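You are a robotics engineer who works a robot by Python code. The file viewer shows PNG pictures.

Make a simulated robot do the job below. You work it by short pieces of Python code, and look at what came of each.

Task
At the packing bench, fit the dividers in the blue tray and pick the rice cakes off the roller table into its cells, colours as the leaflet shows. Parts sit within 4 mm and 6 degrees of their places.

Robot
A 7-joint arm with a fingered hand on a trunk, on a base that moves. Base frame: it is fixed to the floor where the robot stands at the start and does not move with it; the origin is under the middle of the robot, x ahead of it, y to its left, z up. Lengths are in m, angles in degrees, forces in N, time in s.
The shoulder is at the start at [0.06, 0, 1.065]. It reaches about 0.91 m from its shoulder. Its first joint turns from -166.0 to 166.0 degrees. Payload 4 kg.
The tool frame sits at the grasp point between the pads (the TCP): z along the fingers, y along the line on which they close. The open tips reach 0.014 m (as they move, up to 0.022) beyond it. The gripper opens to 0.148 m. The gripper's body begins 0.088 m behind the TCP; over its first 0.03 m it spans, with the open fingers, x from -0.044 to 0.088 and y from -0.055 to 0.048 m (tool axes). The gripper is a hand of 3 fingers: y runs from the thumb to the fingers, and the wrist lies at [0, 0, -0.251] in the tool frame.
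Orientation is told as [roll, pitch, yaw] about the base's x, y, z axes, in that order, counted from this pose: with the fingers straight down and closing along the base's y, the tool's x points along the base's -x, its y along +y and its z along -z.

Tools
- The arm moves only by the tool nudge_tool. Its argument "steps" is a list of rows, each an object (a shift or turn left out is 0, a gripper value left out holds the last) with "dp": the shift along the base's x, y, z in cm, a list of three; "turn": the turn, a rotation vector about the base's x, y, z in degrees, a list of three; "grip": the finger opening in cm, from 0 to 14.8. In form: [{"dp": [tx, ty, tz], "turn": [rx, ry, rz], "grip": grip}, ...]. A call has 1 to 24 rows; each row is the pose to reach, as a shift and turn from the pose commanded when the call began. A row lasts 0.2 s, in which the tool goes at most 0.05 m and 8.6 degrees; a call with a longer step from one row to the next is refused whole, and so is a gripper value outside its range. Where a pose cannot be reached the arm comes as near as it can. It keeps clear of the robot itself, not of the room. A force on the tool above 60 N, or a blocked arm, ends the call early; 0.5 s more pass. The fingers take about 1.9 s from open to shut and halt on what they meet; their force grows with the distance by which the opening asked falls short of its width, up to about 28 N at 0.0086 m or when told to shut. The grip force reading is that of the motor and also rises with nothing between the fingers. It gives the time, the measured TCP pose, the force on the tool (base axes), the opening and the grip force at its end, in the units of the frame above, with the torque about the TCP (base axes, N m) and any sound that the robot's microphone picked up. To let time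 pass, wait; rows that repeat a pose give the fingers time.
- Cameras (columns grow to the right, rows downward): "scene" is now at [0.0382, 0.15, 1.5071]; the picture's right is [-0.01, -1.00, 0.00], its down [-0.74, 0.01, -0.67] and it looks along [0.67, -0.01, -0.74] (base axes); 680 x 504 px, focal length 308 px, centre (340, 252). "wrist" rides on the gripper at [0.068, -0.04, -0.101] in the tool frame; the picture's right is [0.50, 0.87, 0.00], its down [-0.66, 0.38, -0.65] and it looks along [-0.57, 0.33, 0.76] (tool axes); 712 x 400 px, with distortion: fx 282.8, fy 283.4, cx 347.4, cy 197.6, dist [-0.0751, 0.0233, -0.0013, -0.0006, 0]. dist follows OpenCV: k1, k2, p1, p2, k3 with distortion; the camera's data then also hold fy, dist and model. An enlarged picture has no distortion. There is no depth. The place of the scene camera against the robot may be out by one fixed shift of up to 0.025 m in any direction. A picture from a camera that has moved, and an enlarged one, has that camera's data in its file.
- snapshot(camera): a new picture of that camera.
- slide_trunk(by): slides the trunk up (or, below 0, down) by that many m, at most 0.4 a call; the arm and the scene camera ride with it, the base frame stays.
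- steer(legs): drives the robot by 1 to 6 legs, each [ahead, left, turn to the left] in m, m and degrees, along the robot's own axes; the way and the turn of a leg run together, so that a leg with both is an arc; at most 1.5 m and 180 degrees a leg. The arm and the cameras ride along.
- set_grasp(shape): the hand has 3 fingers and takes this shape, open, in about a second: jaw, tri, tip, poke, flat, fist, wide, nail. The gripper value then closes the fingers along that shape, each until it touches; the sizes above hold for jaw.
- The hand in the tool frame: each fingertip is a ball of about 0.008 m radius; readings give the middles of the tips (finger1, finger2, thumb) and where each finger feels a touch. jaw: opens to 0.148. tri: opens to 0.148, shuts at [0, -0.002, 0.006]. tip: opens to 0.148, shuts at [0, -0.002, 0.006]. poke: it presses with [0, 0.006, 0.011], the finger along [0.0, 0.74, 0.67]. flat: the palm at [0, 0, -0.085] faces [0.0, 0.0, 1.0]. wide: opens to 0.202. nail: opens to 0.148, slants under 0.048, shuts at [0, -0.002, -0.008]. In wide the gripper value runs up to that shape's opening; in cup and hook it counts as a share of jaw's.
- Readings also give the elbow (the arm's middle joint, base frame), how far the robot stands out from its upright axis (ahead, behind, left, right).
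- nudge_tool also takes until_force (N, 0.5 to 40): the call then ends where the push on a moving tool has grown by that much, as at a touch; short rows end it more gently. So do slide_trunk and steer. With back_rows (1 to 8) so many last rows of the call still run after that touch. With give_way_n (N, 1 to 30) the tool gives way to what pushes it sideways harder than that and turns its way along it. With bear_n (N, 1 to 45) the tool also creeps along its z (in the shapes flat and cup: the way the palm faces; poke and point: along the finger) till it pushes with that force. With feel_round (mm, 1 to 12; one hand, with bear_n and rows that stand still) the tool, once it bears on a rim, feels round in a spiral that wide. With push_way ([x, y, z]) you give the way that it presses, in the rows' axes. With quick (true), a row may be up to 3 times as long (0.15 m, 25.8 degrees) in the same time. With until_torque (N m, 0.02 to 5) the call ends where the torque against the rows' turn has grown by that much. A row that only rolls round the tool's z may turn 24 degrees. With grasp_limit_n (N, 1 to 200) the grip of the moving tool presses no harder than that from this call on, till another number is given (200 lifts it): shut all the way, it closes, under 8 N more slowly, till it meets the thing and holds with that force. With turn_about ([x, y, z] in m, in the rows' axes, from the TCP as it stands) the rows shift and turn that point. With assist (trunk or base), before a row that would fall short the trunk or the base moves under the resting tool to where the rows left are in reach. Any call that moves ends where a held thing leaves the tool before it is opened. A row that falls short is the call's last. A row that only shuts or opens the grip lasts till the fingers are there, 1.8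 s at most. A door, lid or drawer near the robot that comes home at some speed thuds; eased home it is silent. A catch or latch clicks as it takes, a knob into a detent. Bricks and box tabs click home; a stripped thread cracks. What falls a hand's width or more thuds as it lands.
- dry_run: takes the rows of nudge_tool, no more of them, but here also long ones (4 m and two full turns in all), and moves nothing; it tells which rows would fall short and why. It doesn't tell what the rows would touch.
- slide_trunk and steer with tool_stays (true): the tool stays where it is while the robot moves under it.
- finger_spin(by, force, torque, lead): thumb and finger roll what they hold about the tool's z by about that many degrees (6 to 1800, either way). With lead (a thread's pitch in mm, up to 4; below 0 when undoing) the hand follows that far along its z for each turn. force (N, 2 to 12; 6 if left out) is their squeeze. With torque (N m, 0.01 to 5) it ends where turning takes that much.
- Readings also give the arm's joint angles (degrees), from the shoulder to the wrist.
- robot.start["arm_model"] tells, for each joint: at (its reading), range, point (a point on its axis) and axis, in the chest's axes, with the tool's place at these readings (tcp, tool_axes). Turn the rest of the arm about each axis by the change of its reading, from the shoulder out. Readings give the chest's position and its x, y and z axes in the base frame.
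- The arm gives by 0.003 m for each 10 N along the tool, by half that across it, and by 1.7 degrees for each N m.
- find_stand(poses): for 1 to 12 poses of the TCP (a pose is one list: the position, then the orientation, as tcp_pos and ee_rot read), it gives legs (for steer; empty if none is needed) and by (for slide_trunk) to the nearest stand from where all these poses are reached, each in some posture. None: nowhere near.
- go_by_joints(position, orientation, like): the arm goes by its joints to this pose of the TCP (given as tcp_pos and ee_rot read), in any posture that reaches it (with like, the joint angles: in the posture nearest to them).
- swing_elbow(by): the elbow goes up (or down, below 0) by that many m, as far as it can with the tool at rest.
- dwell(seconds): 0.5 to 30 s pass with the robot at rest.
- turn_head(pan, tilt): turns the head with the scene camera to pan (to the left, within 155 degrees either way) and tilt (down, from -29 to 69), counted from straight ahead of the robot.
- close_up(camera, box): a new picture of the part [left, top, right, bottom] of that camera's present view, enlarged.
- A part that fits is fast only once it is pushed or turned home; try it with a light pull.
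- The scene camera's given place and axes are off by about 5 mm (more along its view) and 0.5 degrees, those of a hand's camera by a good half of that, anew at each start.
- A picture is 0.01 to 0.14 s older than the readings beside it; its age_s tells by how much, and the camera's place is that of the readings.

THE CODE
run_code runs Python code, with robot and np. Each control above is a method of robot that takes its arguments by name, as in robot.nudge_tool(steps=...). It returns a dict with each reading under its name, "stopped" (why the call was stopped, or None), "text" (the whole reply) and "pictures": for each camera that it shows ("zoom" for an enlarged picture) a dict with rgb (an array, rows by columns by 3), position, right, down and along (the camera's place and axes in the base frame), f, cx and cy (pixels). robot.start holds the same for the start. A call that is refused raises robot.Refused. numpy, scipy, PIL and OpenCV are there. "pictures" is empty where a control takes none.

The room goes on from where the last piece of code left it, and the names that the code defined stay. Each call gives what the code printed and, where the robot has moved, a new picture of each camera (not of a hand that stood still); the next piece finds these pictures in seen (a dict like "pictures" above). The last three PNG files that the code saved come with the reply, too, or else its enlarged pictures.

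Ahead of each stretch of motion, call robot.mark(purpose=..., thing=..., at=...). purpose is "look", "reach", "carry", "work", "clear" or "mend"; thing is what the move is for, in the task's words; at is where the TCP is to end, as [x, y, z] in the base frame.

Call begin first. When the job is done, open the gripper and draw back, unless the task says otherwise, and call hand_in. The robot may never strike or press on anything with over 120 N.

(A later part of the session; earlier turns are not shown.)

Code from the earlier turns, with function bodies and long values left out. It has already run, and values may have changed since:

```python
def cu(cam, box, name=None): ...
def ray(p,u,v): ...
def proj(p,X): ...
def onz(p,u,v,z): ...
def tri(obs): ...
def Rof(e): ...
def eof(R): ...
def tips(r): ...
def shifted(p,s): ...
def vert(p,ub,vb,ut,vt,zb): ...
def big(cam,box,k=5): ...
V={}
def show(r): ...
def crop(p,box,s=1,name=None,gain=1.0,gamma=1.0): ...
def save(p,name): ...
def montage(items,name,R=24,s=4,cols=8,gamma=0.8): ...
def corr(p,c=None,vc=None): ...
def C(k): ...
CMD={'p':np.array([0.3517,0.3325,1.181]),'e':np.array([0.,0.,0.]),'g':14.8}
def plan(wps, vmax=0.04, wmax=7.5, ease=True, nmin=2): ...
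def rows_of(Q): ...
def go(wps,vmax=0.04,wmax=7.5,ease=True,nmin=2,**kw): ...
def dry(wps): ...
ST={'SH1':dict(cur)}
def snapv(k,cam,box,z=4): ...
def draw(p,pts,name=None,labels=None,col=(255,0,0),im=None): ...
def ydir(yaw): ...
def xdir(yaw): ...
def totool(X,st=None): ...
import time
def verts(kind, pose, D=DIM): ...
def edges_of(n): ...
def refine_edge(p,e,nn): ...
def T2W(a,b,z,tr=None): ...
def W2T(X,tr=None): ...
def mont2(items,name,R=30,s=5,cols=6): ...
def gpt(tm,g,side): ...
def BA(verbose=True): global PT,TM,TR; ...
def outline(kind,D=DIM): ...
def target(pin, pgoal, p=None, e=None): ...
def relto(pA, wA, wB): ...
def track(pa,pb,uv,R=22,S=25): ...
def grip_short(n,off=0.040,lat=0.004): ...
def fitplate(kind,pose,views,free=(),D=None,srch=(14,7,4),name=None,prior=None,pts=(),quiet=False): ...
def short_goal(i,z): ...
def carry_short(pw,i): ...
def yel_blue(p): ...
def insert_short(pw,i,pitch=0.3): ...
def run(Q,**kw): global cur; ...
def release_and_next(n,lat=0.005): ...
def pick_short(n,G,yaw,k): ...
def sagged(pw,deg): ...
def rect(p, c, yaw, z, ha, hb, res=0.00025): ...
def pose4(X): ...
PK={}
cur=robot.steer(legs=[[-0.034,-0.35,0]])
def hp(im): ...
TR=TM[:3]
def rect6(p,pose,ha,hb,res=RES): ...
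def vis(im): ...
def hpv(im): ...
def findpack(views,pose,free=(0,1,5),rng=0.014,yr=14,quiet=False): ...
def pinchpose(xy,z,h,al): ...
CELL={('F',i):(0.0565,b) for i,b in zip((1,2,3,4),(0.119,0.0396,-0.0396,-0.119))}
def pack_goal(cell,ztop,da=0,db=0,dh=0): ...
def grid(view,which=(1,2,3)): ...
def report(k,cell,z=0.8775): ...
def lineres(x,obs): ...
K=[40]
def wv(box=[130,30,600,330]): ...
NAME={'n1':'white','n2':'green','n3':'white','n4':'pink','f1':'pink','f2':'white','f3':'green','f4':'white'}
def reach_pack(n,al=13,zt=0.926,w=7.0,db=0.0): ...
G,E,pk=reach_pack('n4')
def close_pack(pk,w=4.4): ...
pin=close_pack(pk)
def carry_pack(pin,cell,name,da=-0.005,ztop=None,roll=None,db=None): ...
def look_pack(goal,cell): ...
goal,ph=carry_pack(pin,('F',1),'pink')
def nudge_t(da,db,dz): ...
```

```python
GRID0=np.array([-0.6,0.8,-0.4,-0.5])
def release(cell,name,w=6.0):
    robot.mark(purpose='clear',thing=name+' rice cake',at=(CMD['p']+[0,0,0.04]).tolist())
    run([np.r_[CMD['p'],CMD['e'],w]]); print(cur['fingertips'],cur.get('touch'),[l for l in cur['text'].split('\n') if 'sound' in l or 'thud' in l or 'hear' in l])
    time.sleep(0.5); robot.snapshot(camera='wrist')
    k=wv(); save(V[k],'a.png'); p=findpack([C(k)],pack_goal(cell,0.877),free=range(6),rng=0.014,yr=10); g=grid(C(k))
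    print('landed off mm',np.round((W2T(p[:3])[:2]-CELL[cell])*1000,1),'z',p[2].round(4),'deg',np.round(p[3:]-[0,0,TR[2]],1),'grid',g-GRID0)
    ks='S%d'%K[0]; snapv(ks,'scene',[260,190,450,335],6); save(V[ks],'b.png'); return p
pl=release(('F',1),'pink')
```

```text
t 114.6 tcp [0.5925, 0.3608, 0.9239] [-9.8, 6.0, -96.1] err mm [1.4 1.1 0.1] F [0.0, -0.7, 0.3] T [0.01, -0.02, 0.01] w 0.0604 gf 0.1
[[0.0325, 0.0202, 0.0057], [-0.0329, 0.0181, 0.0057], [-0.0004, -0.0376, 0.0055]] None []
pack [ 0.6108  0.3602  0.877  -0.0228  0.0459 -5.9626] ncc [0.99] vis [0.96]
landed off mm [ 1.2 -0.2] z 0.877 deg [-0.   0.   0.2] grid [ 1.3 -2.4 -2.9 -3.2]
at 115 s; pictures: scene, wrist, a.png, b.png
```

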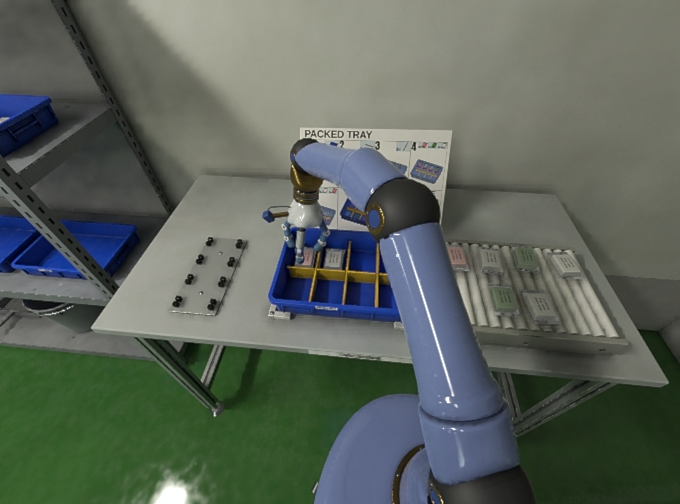

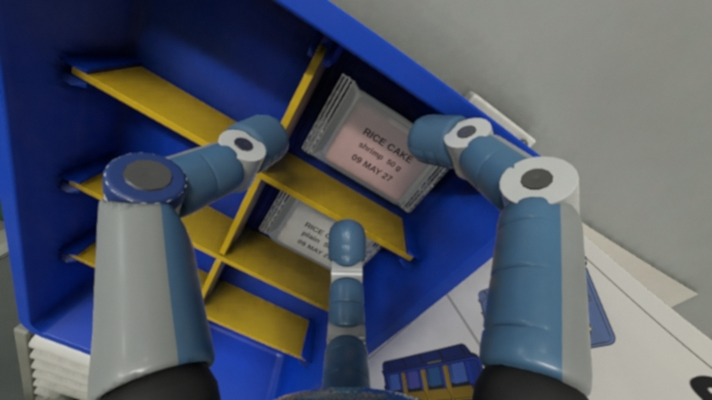

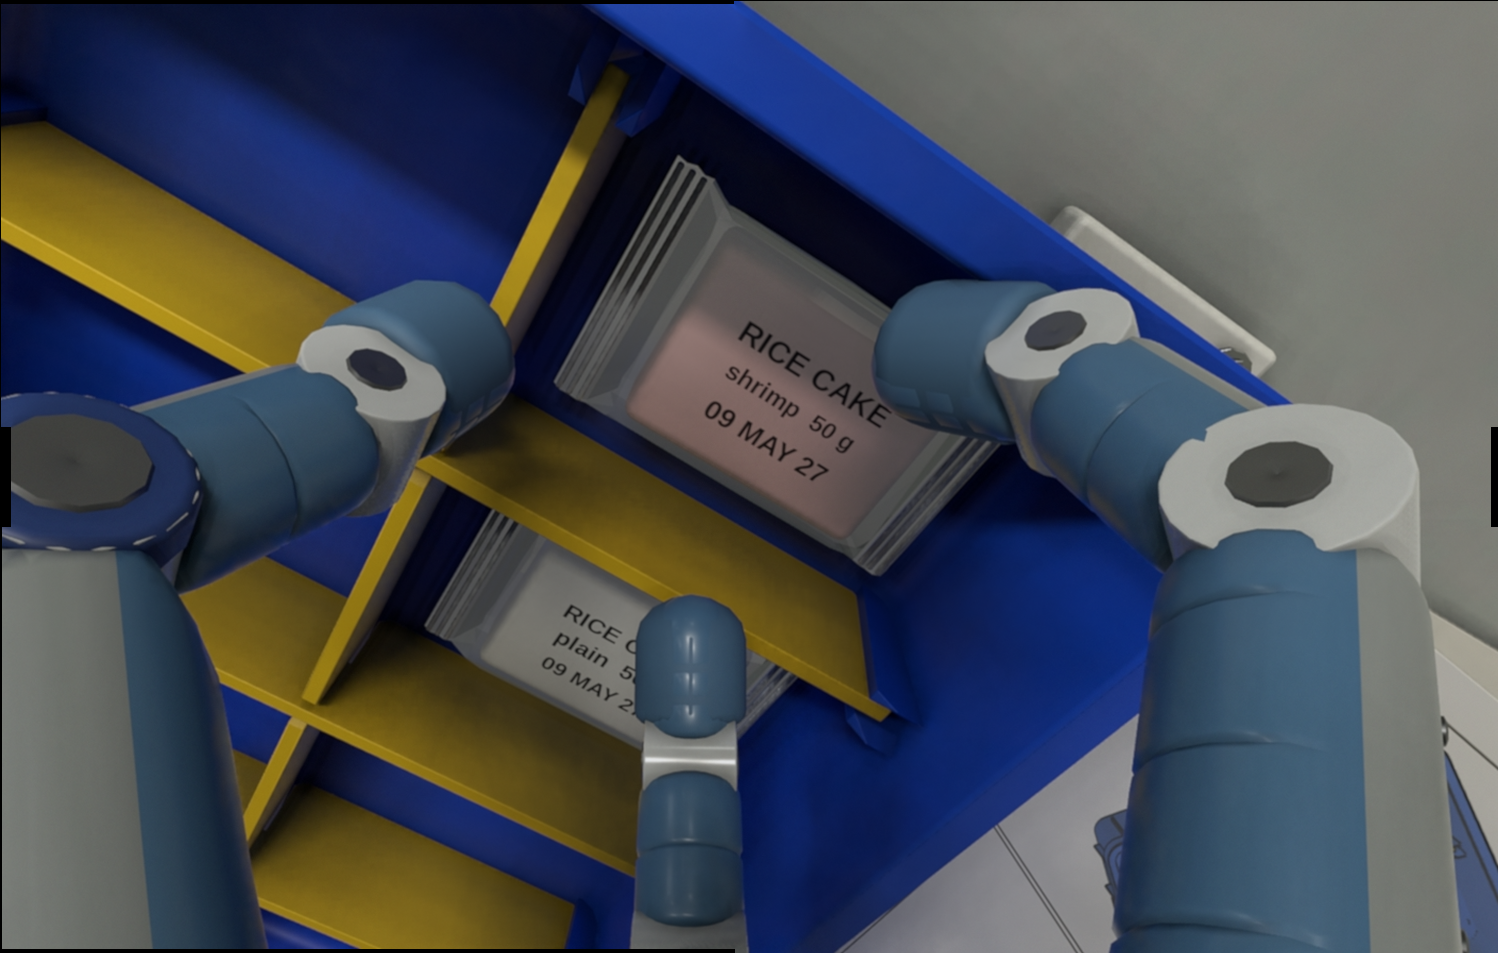

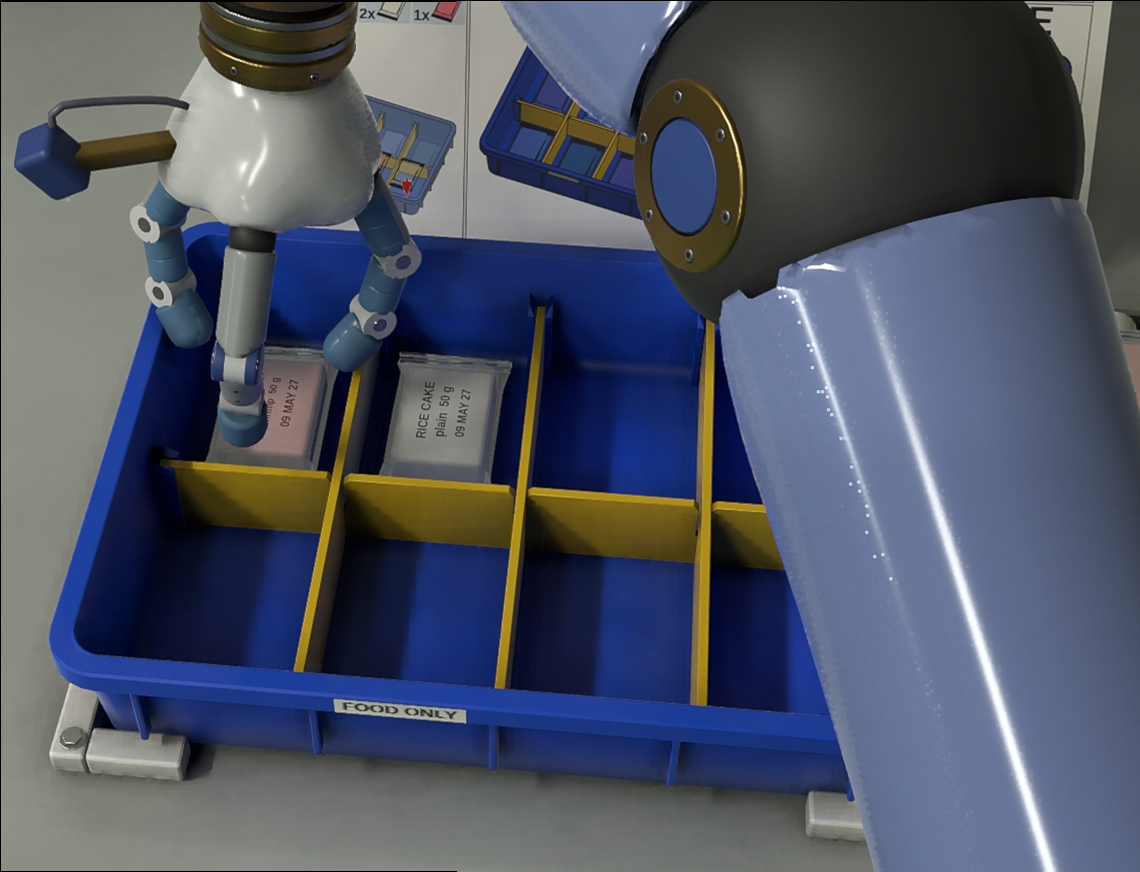

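```python
PK['n3'][:2]+=[0.0008,-0.0006]; PK['n2'][:2]+=[0.0005,-0.0004]
G,E,pk=reach_pack('n3',w=6.7,db=-0.0005)
snapv('Sx','scene',[260,190,450,335],6)
for c in (('F',1),('F',2)): report('Sx',c,0.877)
print(grid(C('Sx')))
```

```text
20
t 118.9 tcp [0.3981, -0.1831, 0.9353] [-13.1, -0.1, -92.6] err mm [-0.7 -0.2 -0.6] F [0.5, -0.1, 0.3] T [-0.03, 0.0, 0.01] w 0.0663 gf 0.0
pack [ 0.4145 -0.1822  0.9318  0.      0.     -2.6685] ncc [0.99] vis [1.0]
tips rel. pack (along,left,z) [array([ 2.8, 33.4, -6.5]), array([  1. , -37.8,  -7. ]), array([-57.5,  -2. ,   6.5])] None
pack [ 0.6087  0.3623  0.877   0.      0.     -5.9296] ncc [0.97] vis [1.0]
('F', 1) Sx off mm [-1.1  1.6] deg 0.2
pack [ 0.6019  0.2822  0.877   0.      0.     -6.9016] ncc [0.97] vis [1.0]
('F', 2) Sx off mm [0.7 0.7] deg -0.8
[-0.6  1.9 -0.1 -0.3]
at 119 s; pictures: scene, wrist, a.png
```

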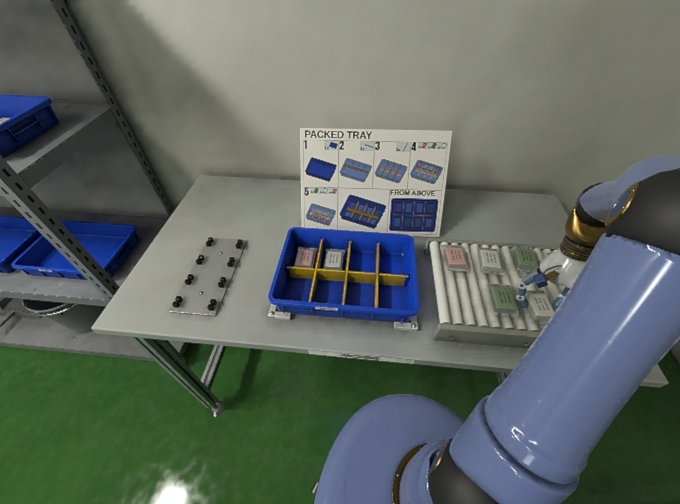

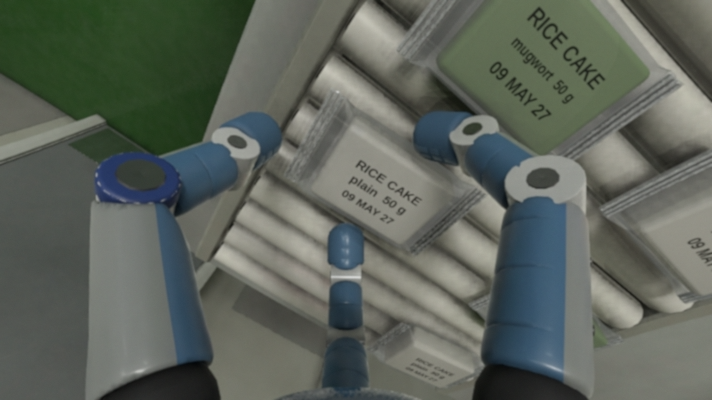

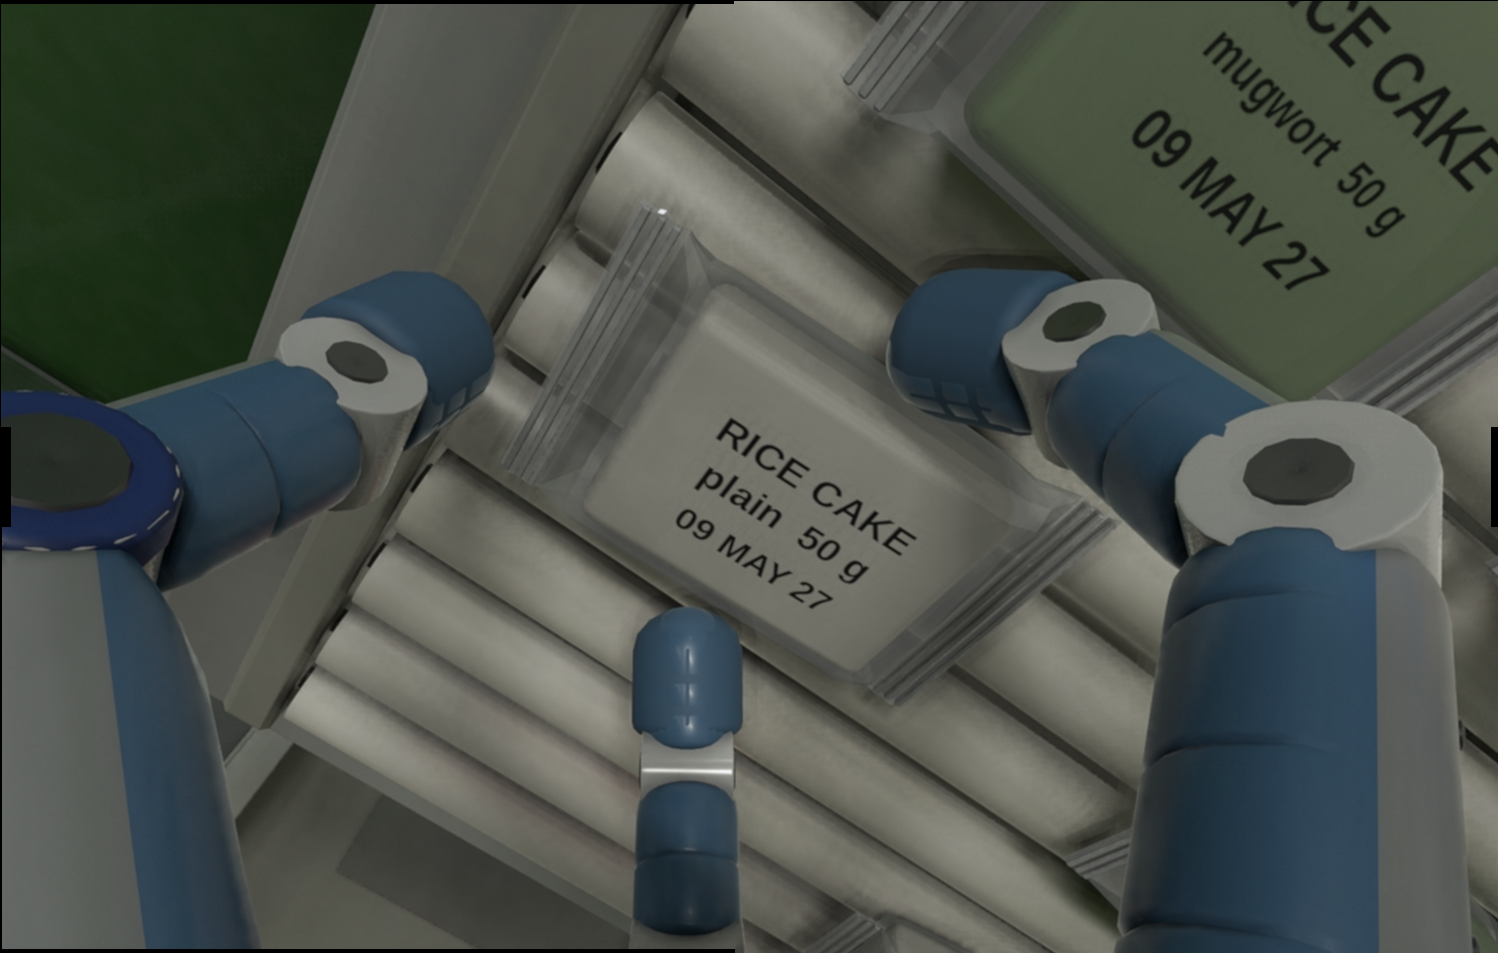

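```python
pin=close_pack(pk)
assert cur['grip_force']>3 and cur['touch'][0] and cur['touch'][1]
goal,ph=carry_pack(pin,('F',3),'white',da=-0.0047)
```

```text
t 124.1 tcp [0.398, -0.1831, 0.9354] [-13.1, -0.1, -92.6] err mm [-0.8 -0.2 -0.5] F [0.5, 0.0, -1.0] T [0.0, -0.02, -0.01] w 0.0516 gf 9.8
[[0.0309, 0.0137, 0.006], [-0.0301, 0.0128, 0.0049], [0.0003, -0.0265, 0.0026]] [[0.0255, 0.0133, 0.0071], [-0.027, 0.0122, 0.008], None]
pack [ 0.4083 -0.1838  0.9327 -0.1652  2.436  -2.7781] ncc [1.0] vis [1.0]
in tool [[-0.0002  0.0107  0.0003]]
[0.578  0.2048 0.913 ] [-10.5635   0.1577 -95.9654]
18
t 129.5 tcp [0.5777, 0.2056, 0.9125] [-10.6, 0.1, -95.9] err mm [-0.3  0.8 -0.5] F [0.7, -0.3, -1.1] T [0.01, -0.02, 0.02] w 0.0517 gf 9.8
[[0.0249, 0.013, 0.0075], [-0.0257, 0.0136, 0.0072], None] [array([ 0.0537, -0.0082,  0.9051]), array([ 0.0529, -0.069 ,  0.9055]), array([ 0.0148, -0.0383,  0.9148])]
pack [ 0.5877  0.2033  0.9125  0.1879  0.0732 -6.1144] ncc [1.0] vis [1.0]
in tool [[-0.0012  0.0101 -0.0019]] off goal mm [-0.3 -0.1  2. ] [0.2 0.1 0. ] grid [-0.3  0.  -0.5 -1. ]
at 130 s; pictures: scene, wrist, a.png
```

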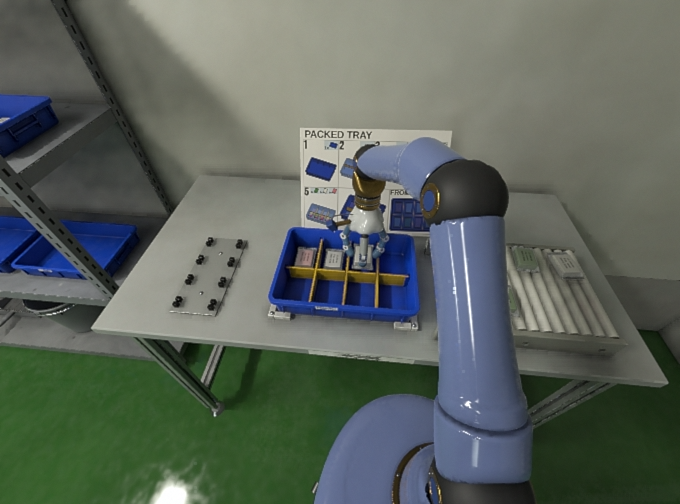

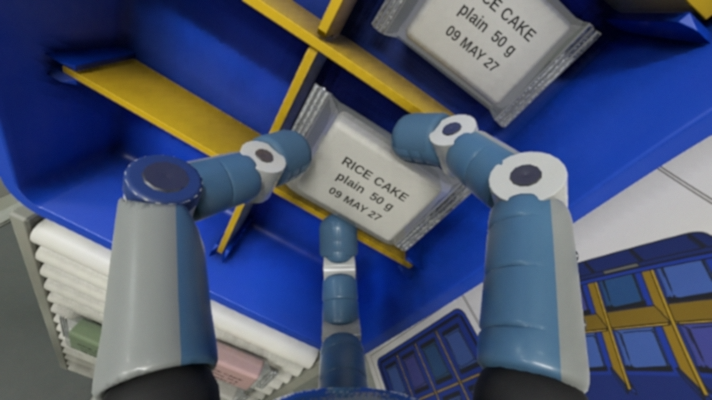

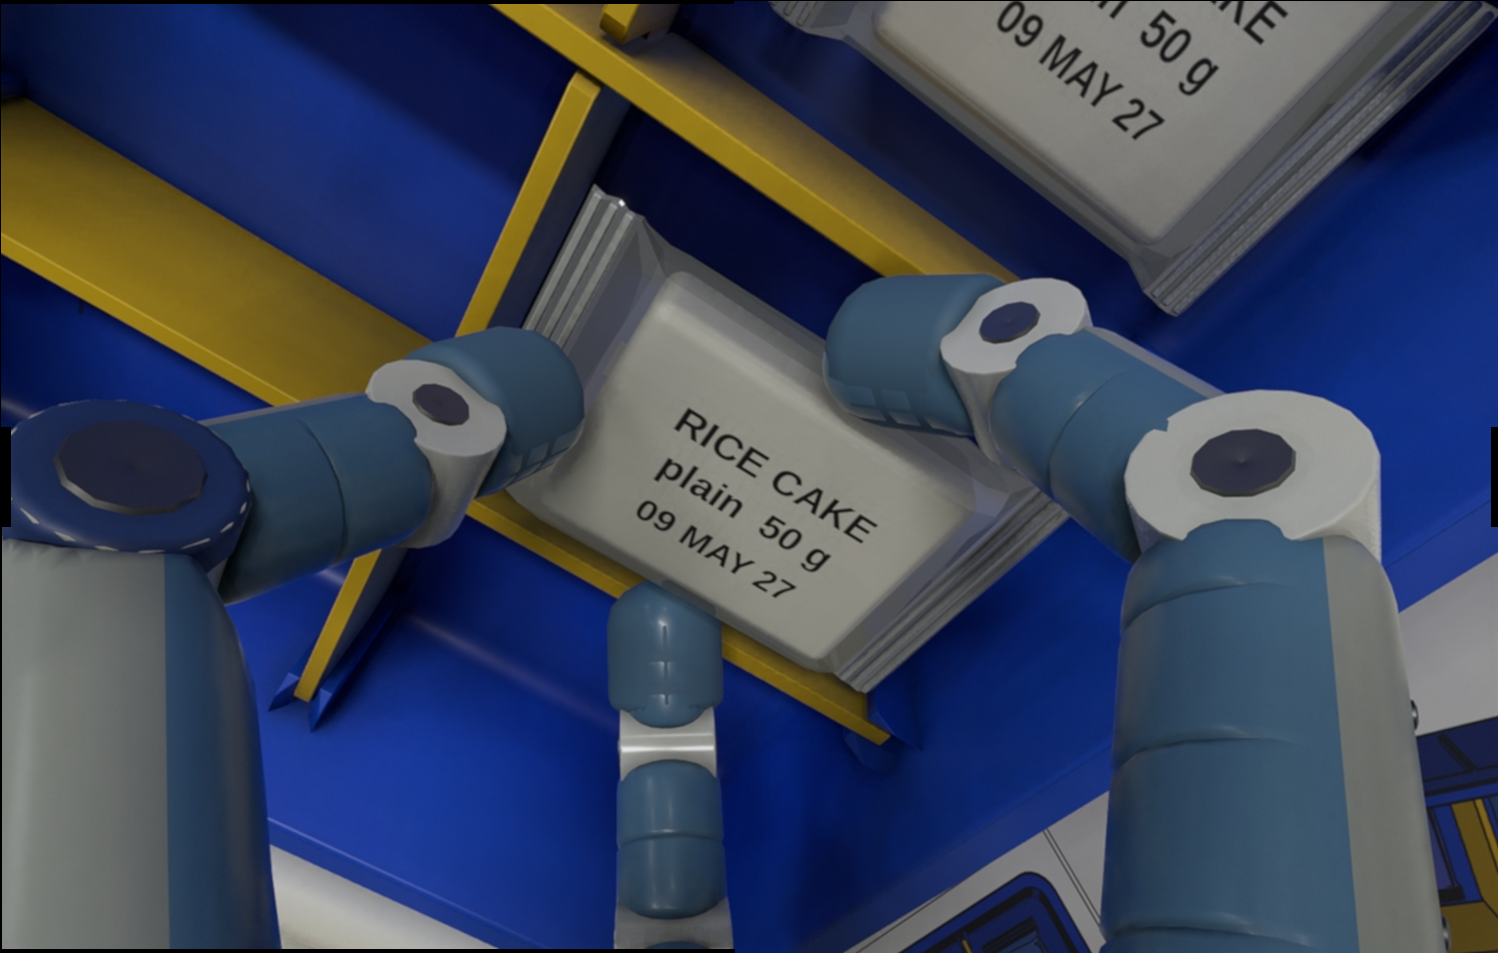

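```python
pl=release(('F',3),'white')
```

```text
t 131.3 tcp [0.5778, 0.2057, 0.913] [-10.6, 0.1, -95.9] err mm [-0.2  0.9 -0. ] F [0.6, -0.8, -0.6] T [0.01, 0.0, -0.01] w 0.0606 gf 0.2
[[0.0338, 0.0183, 0.0062], [-0.0328, 0.0185, 0.0057], [-0.0009, -0.0389, 0.0063]] None []
pack [ 0.5932  0.2027  0.8771  0.0583  0.2088 -5.9916] ncc [1.0] vis [1.0]
landed off mm [ 0.5 -0.1] z 0.8771 deg [0.1 0.2 0.2] grid [ 0.4 -0.8  0.  -0.7]
at 131 s; pictures: scene, wrist, a.png, b.png
```

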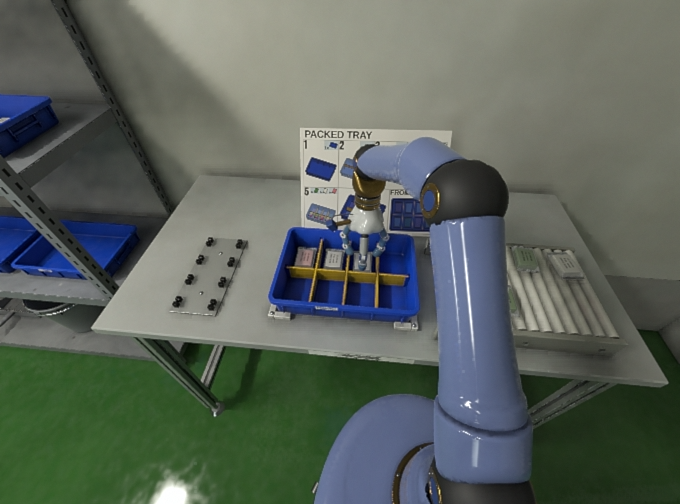

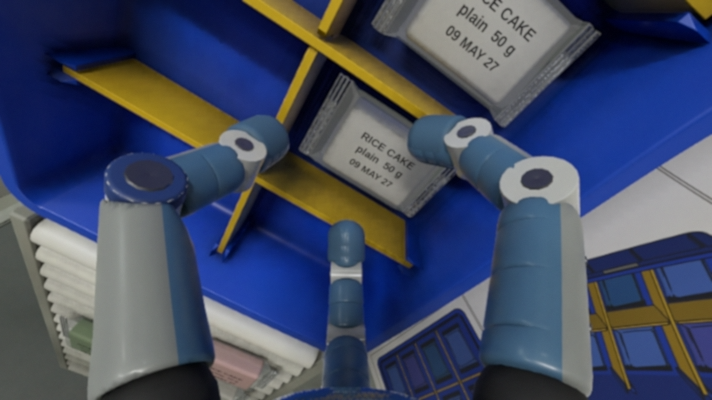

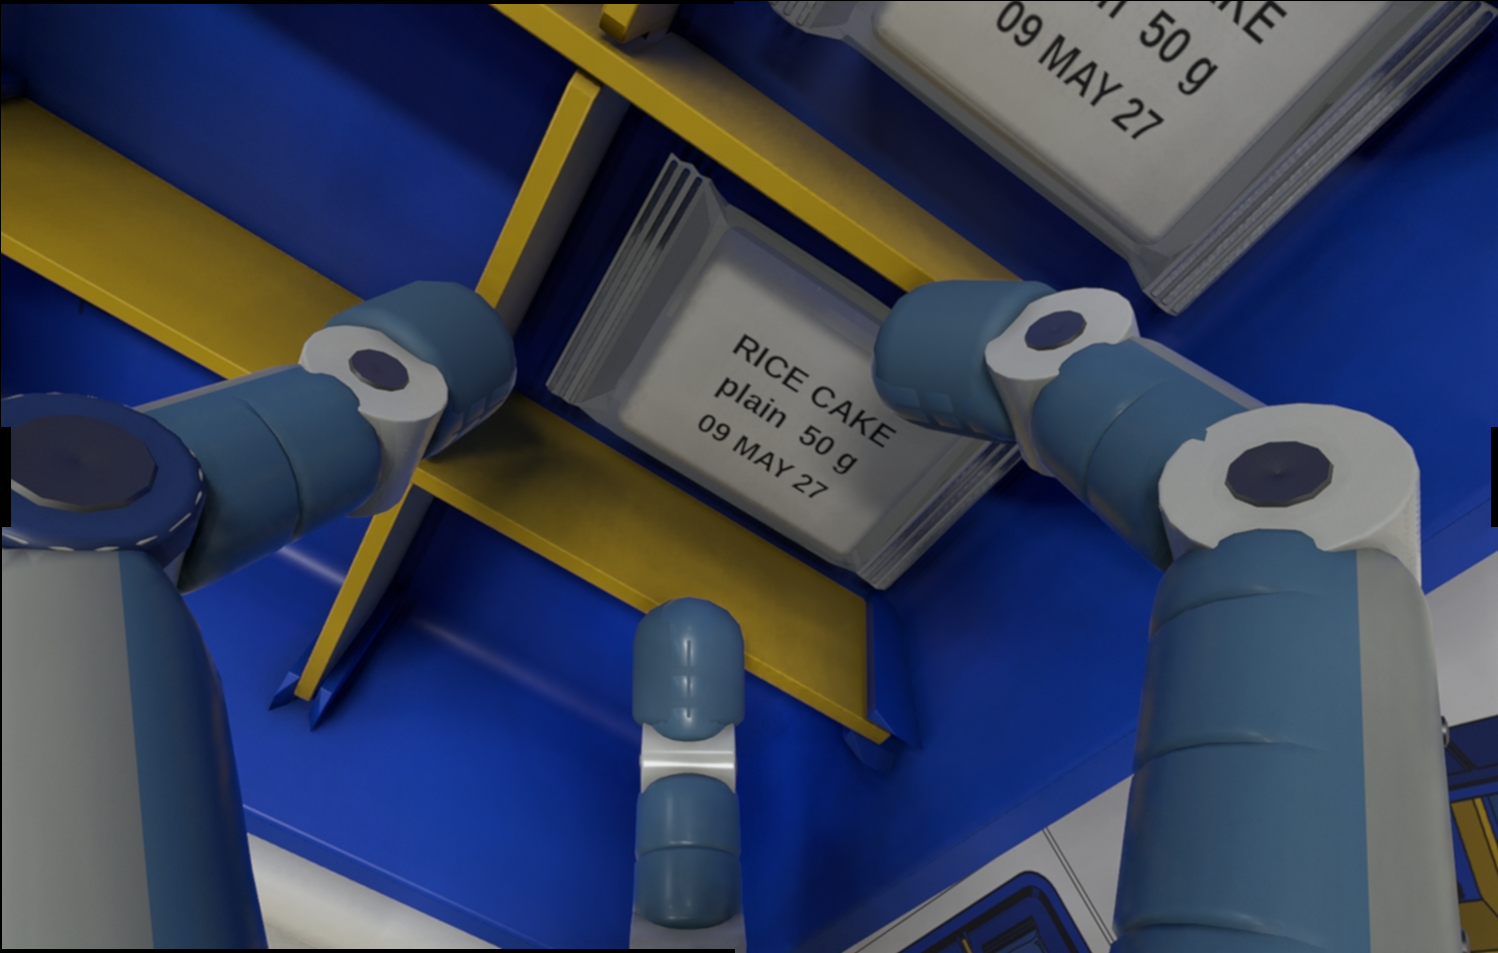

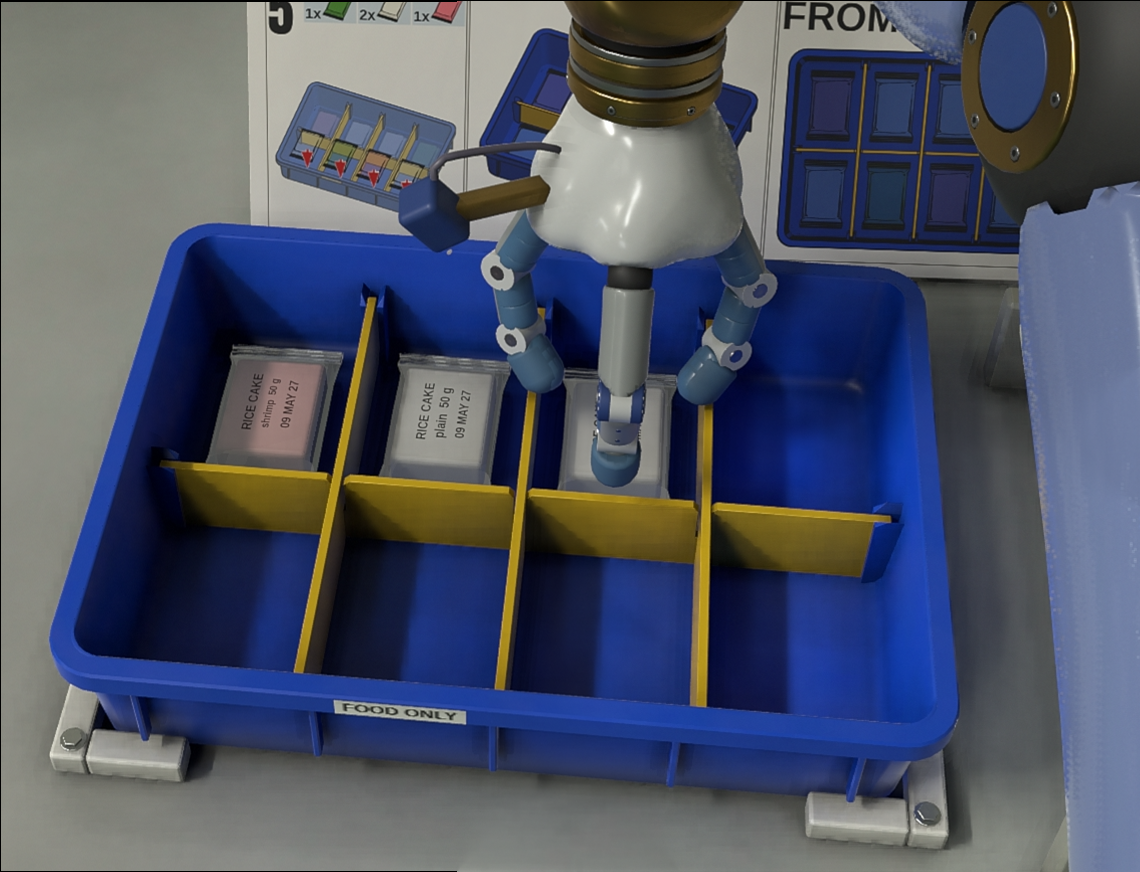

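```python
def wv1():
    K[0]+=1; k='W%d'%K[0]; p=dict(cu('wrist',[290,120,470,245])); p['cam']='wrist'; V[k]=p; ST[k]={a:b for a,b in cur.items() if a!='pictures'}; return k
def fetch(n,al=13,zt=0.926,w=7.0,db=0.0):
    h=PK[n][2]; xy=PK[n][:2]+db*np.array([-np.sin(np.radians(h)),np.cos(np.radians(h))])
    G,E=pinchpose(xy,zt,h,al); p0=CMD['p'].copy(); e0=CMD['e'].copy(); d=(G-p0)[:2]; d/=np.linalg.norm(d)
    robot.mark(purpose='reach',thing=NAME[n]+' rice cake',at=G.tolist())
    wp=[([p0[0],p0[1],max(p0[2]+0.02,0.942)],e0,None),([p0[0]+0.04*d[0],p0[1]+0.04*d[1],0.974],e0*0.85+E*0.15,w),([G[0]-0.04*d[0],G[1]-0.04*d[1],0.984],E,w),([G[0],G[1],0.964],E,w)]
    Q=plan(wp,vmax=0.045); Q=np.vstack([Q]+[np.r_[G[0],G[1],G[2]+dz,E,w] for dz in (0.018,0.008,0.002,0)])
    run(Q); assert not cur['stopped'] and np.linalg.norm(np.array(cur['tcp_pos'])-G)<0.0035 and not cur.get('touch')
    run([np.r_[G,E,4.4]],grasp_limit_n=10); print(cur['fingertips'],cur.get('touch'))
    k=wv1(); c=np.array([np.cos(np.radians(h)),np.sin(np.radians(h))])
    p=findpack([C(k)],[*(PK[n][:2]-0.0045*c),0.9333,0,2.5,h],free=range(6),rng=0.008,yr=2); print('in tool',totool(p[:3]))
    assert cur['grip_force']>3 and cur['touch'][0] and cur['touch'][1]
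    return p
pin=fetch('n2')
goal,ph=carry_pack(pin,('F',4),'green',da=-0.0052,db=0.0026,ztop=0.9215)
```

```text
t 134.8 tcp [0.4185, -0.1035, 0.9365] [-12.9, 0.1, -97.1] err mm [0.7 1.7 0.6] F [0.5, 0.4, 0.5] T [-0.02, -0.01, -0.01] w 0.07 gf 0.0
t 136.1 tcp [0.4186, -0.1035, 0.9362] [-12.9, 0.1, -97.1] err mm [0.8 1.7 0.3] F [0.0, -0.1, 0.3] T [0.02, 0.04, 0.02] w 0.0526 gf 9.9
[[0.0309, 0.0132, 0.0043], [-0.0316, 0.0132, 0.0041], [-0.0001, -0.0272, 0.0025]] [[0.0262, 0.0136, 0.0069], [-0.026, 0.013, 0.0071], None]
pack [ 0.4309 -0.1054  0.9336  0.1993  2.9312 -7.4522] ncc [1.0] vis [1.0]
in tool [[-0.0004  0.0127 -0.0003]]
[0.5665 0.1281 0.9233] [-10.1017  -6.2147 -95.8398]
14
STOPPED stopped in row 12: the held thing left the tool; the commanded pose is now the measured one
t 138.8 tcp [0.5663, 0.1258, 0.9545] [-10.5, -6.2, -96.1] err mm [ 1.  -0.4  0.3] F [-0.2, -0.3, -0.3] T [0.0, 0.01, -0.02] w 0.0523 gf 9.8
[[0.0254, 0.0131, 0.0076], [-0.0254, 0.0133, 0.0065], None] [array([ 0.0508, -0.0889,  0.9439]), array([ 0.0508, -0.1512,  0.9515]), array([ 0.0113, -0.1189,  0.957 ])]
pack [  0.5846   0.1214   0.9214 -20.0696   0.6664  -6.9428] ncc [0.18] vis [0.84]
in tool [[0.0012 0.0244 0.0292]] off goal mm [ 5.9 -5.1 -0.1] [-14.1   0.7  -0.8] grid [-0.2  0.   0.  -0.3]
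at 140 s; pictures: scene, wrist, a.png
```

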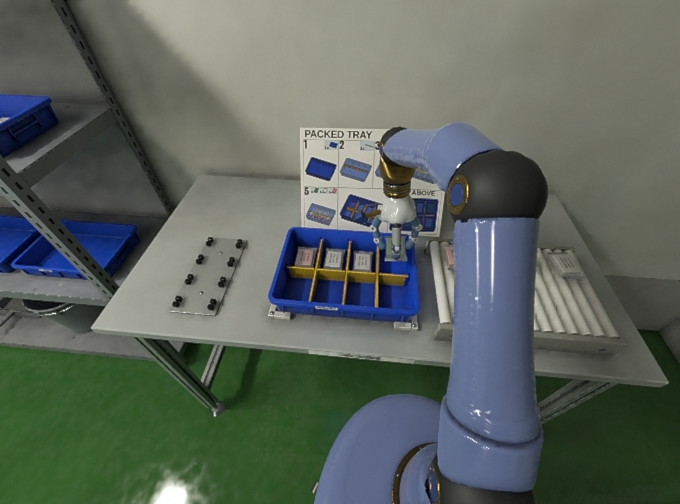

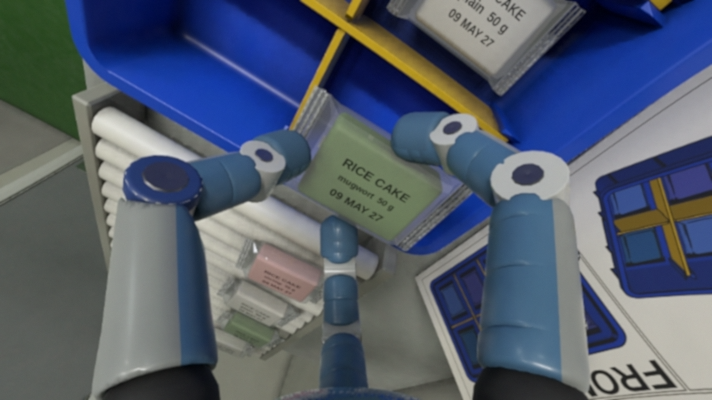

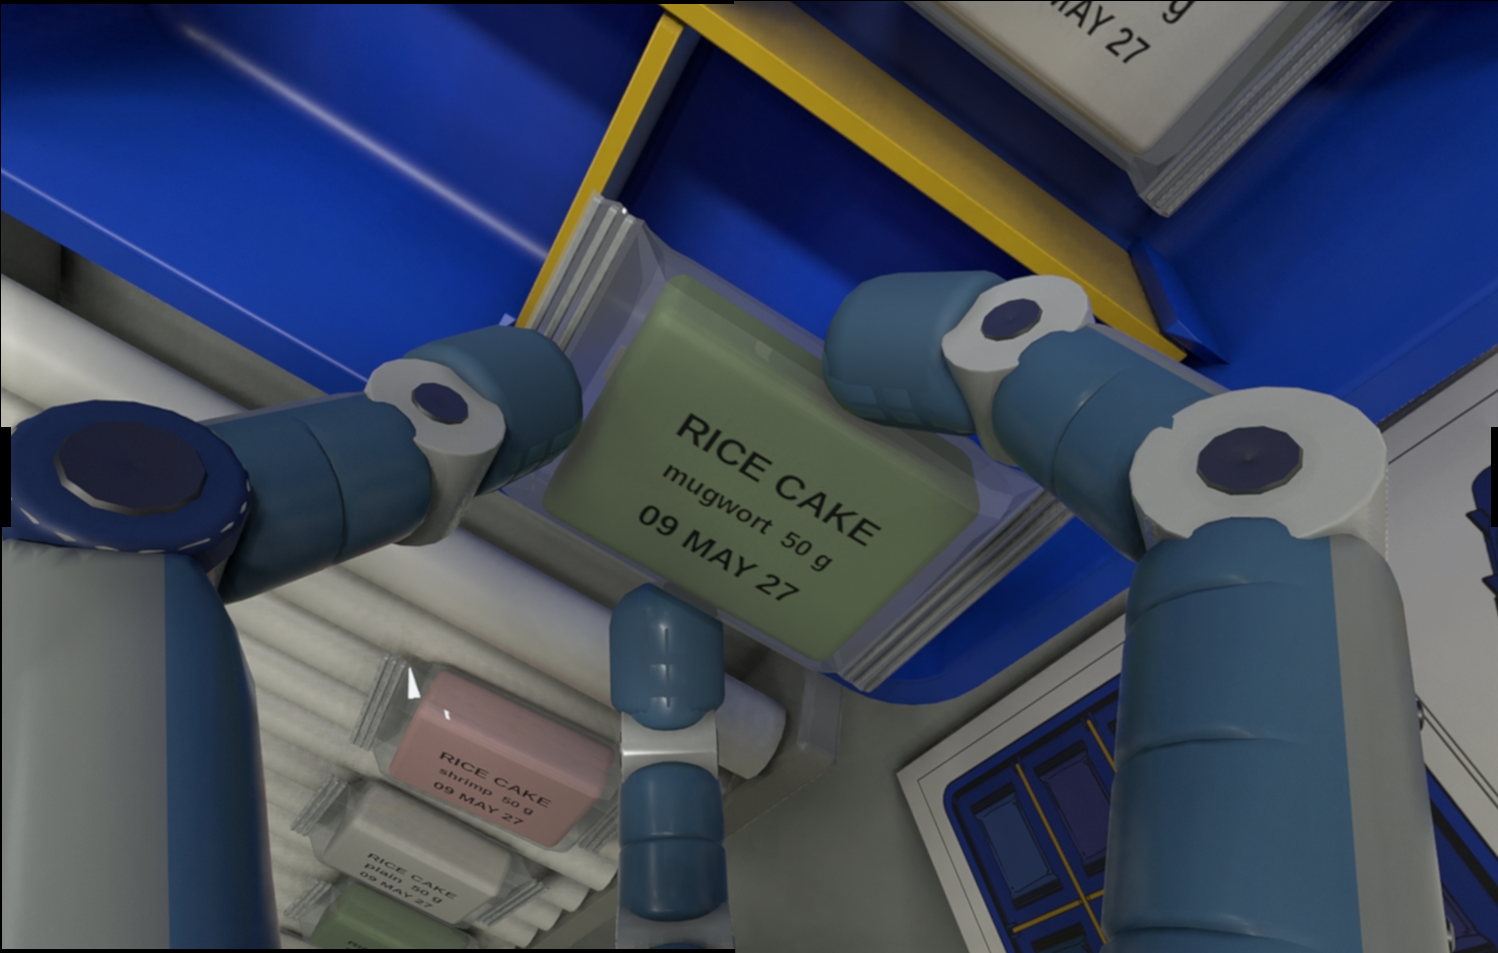

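```python
CMD['p']=np.array(cur['tcp_pos']); CMD['e']=np.array(cur['ee_rot'],float)
k='W%d'%K[0]; ph=findpack([C(k)],goal+[0,-0.002,0.031,0,0,0],free=range(6),rng=0.008,yr=2); print(totool(ph[:3]))
pq=ph.copy(); pq[:3]-=T2W(0.0004,0.0003,0)-T2W(0,0,0)
P,E=target(pq,goal); print(P,E)
robot.mark(purpose='carry',thing='green rice cake',at=P.tolist())
go([(P,E,None)],vmax=0.012); ph=look_pack(goal,('F',4))
```

```text
pack [ 0.5773  0.1249  0.9542 -5.8479  0.8419 -6.0481] ncc [1.0] vis [1.0]
[[ 0.0003  0.0109 -0.0017]]
[0.5687 0.1283 0.9217] [ -9.6527  -6.3506 -96.2867]
t 141.2 tcp [0.5658, 0.1283, 0.922] [-9.6, -6.2, -96.1] err mm [-2.9  0.   0.3] F [-0.3, -0.1, -0.3] T [-0.03, 0.02, 0.01] w 0.0523 gf 9.9
[[0.0251, 0.0133, 0.0077], [-0.0248, 0.0131, 0.0075], None] [array([ 0.0501, -0.0865,  0.9116]), array([ 0.0501, -0.1487,  0.9192]), array([ 0.0105, -0.1165,  0.9241])]
pack [ 0.5778  0.1263  0.9217 -5.7083 -0.2126 -5.9816] ncc [1.0] vis [1.0]
in tool [[-0.0007  0.0121 -0.0016]] off goal mm [-1.4 -1.   0.2] [ 0.3 -0.2  0.2] grid [-0.3  0.   0.  -0.6]
at 142 s; pictures: scene, wrist, a.png
```

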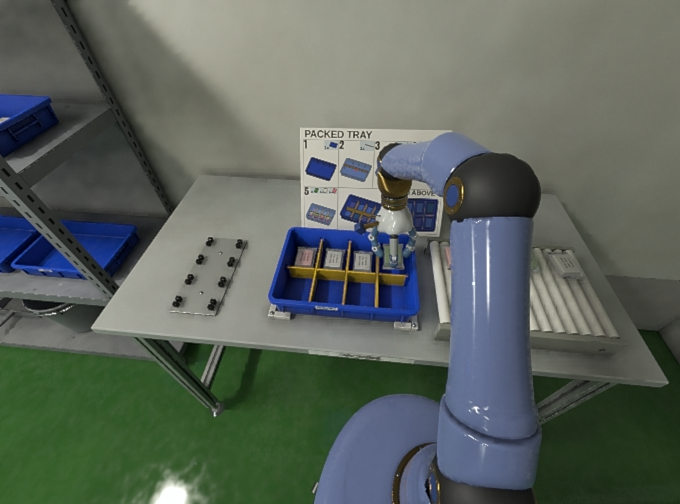

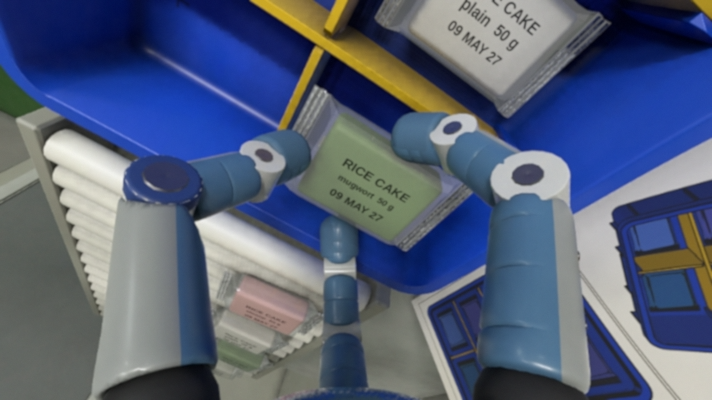

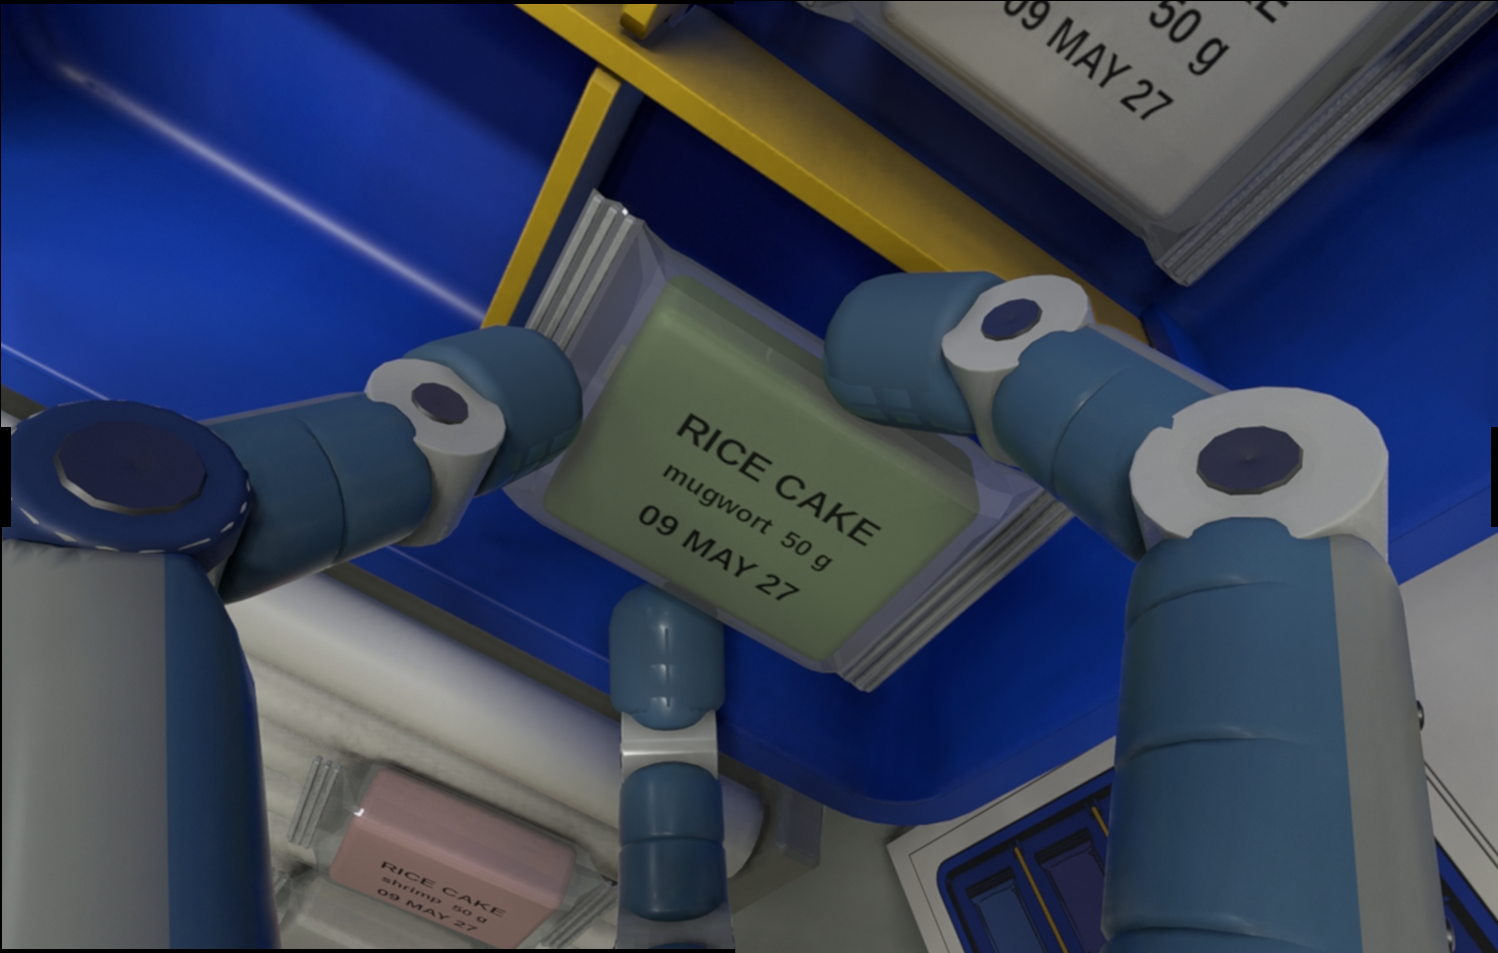

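```python
pl=release(('F',4),'green')
```

```text
t 142.9 tcp [0.5661, 0.1283, 0.9224] [-9.5, -6.2, -96.1] err mm [-2.6  0.   0.7] F [-1.2, -1.0, 0.0] T [-0.01, 0.02, -0.01] w 0.0594 gf 0.0
[[0.0337, 0.0184, 0.0055], [-0.0327, 0.0186, 0.006], [0.0003, -0.0376, 0.006]] None []
pack [ 0.584   0.1225  0.8761 -0.0303 -0.0021 -4.687 ] ncc [0.99] vis [0.87]
landed off mm [-0.  -1.5] z 0.8761 deg [-0.  -0.   1.5] grid [ 0.4 -0.8  0.4 -0.1]
at 143 s; pictures: scene, wrist, a.png, b.png
```

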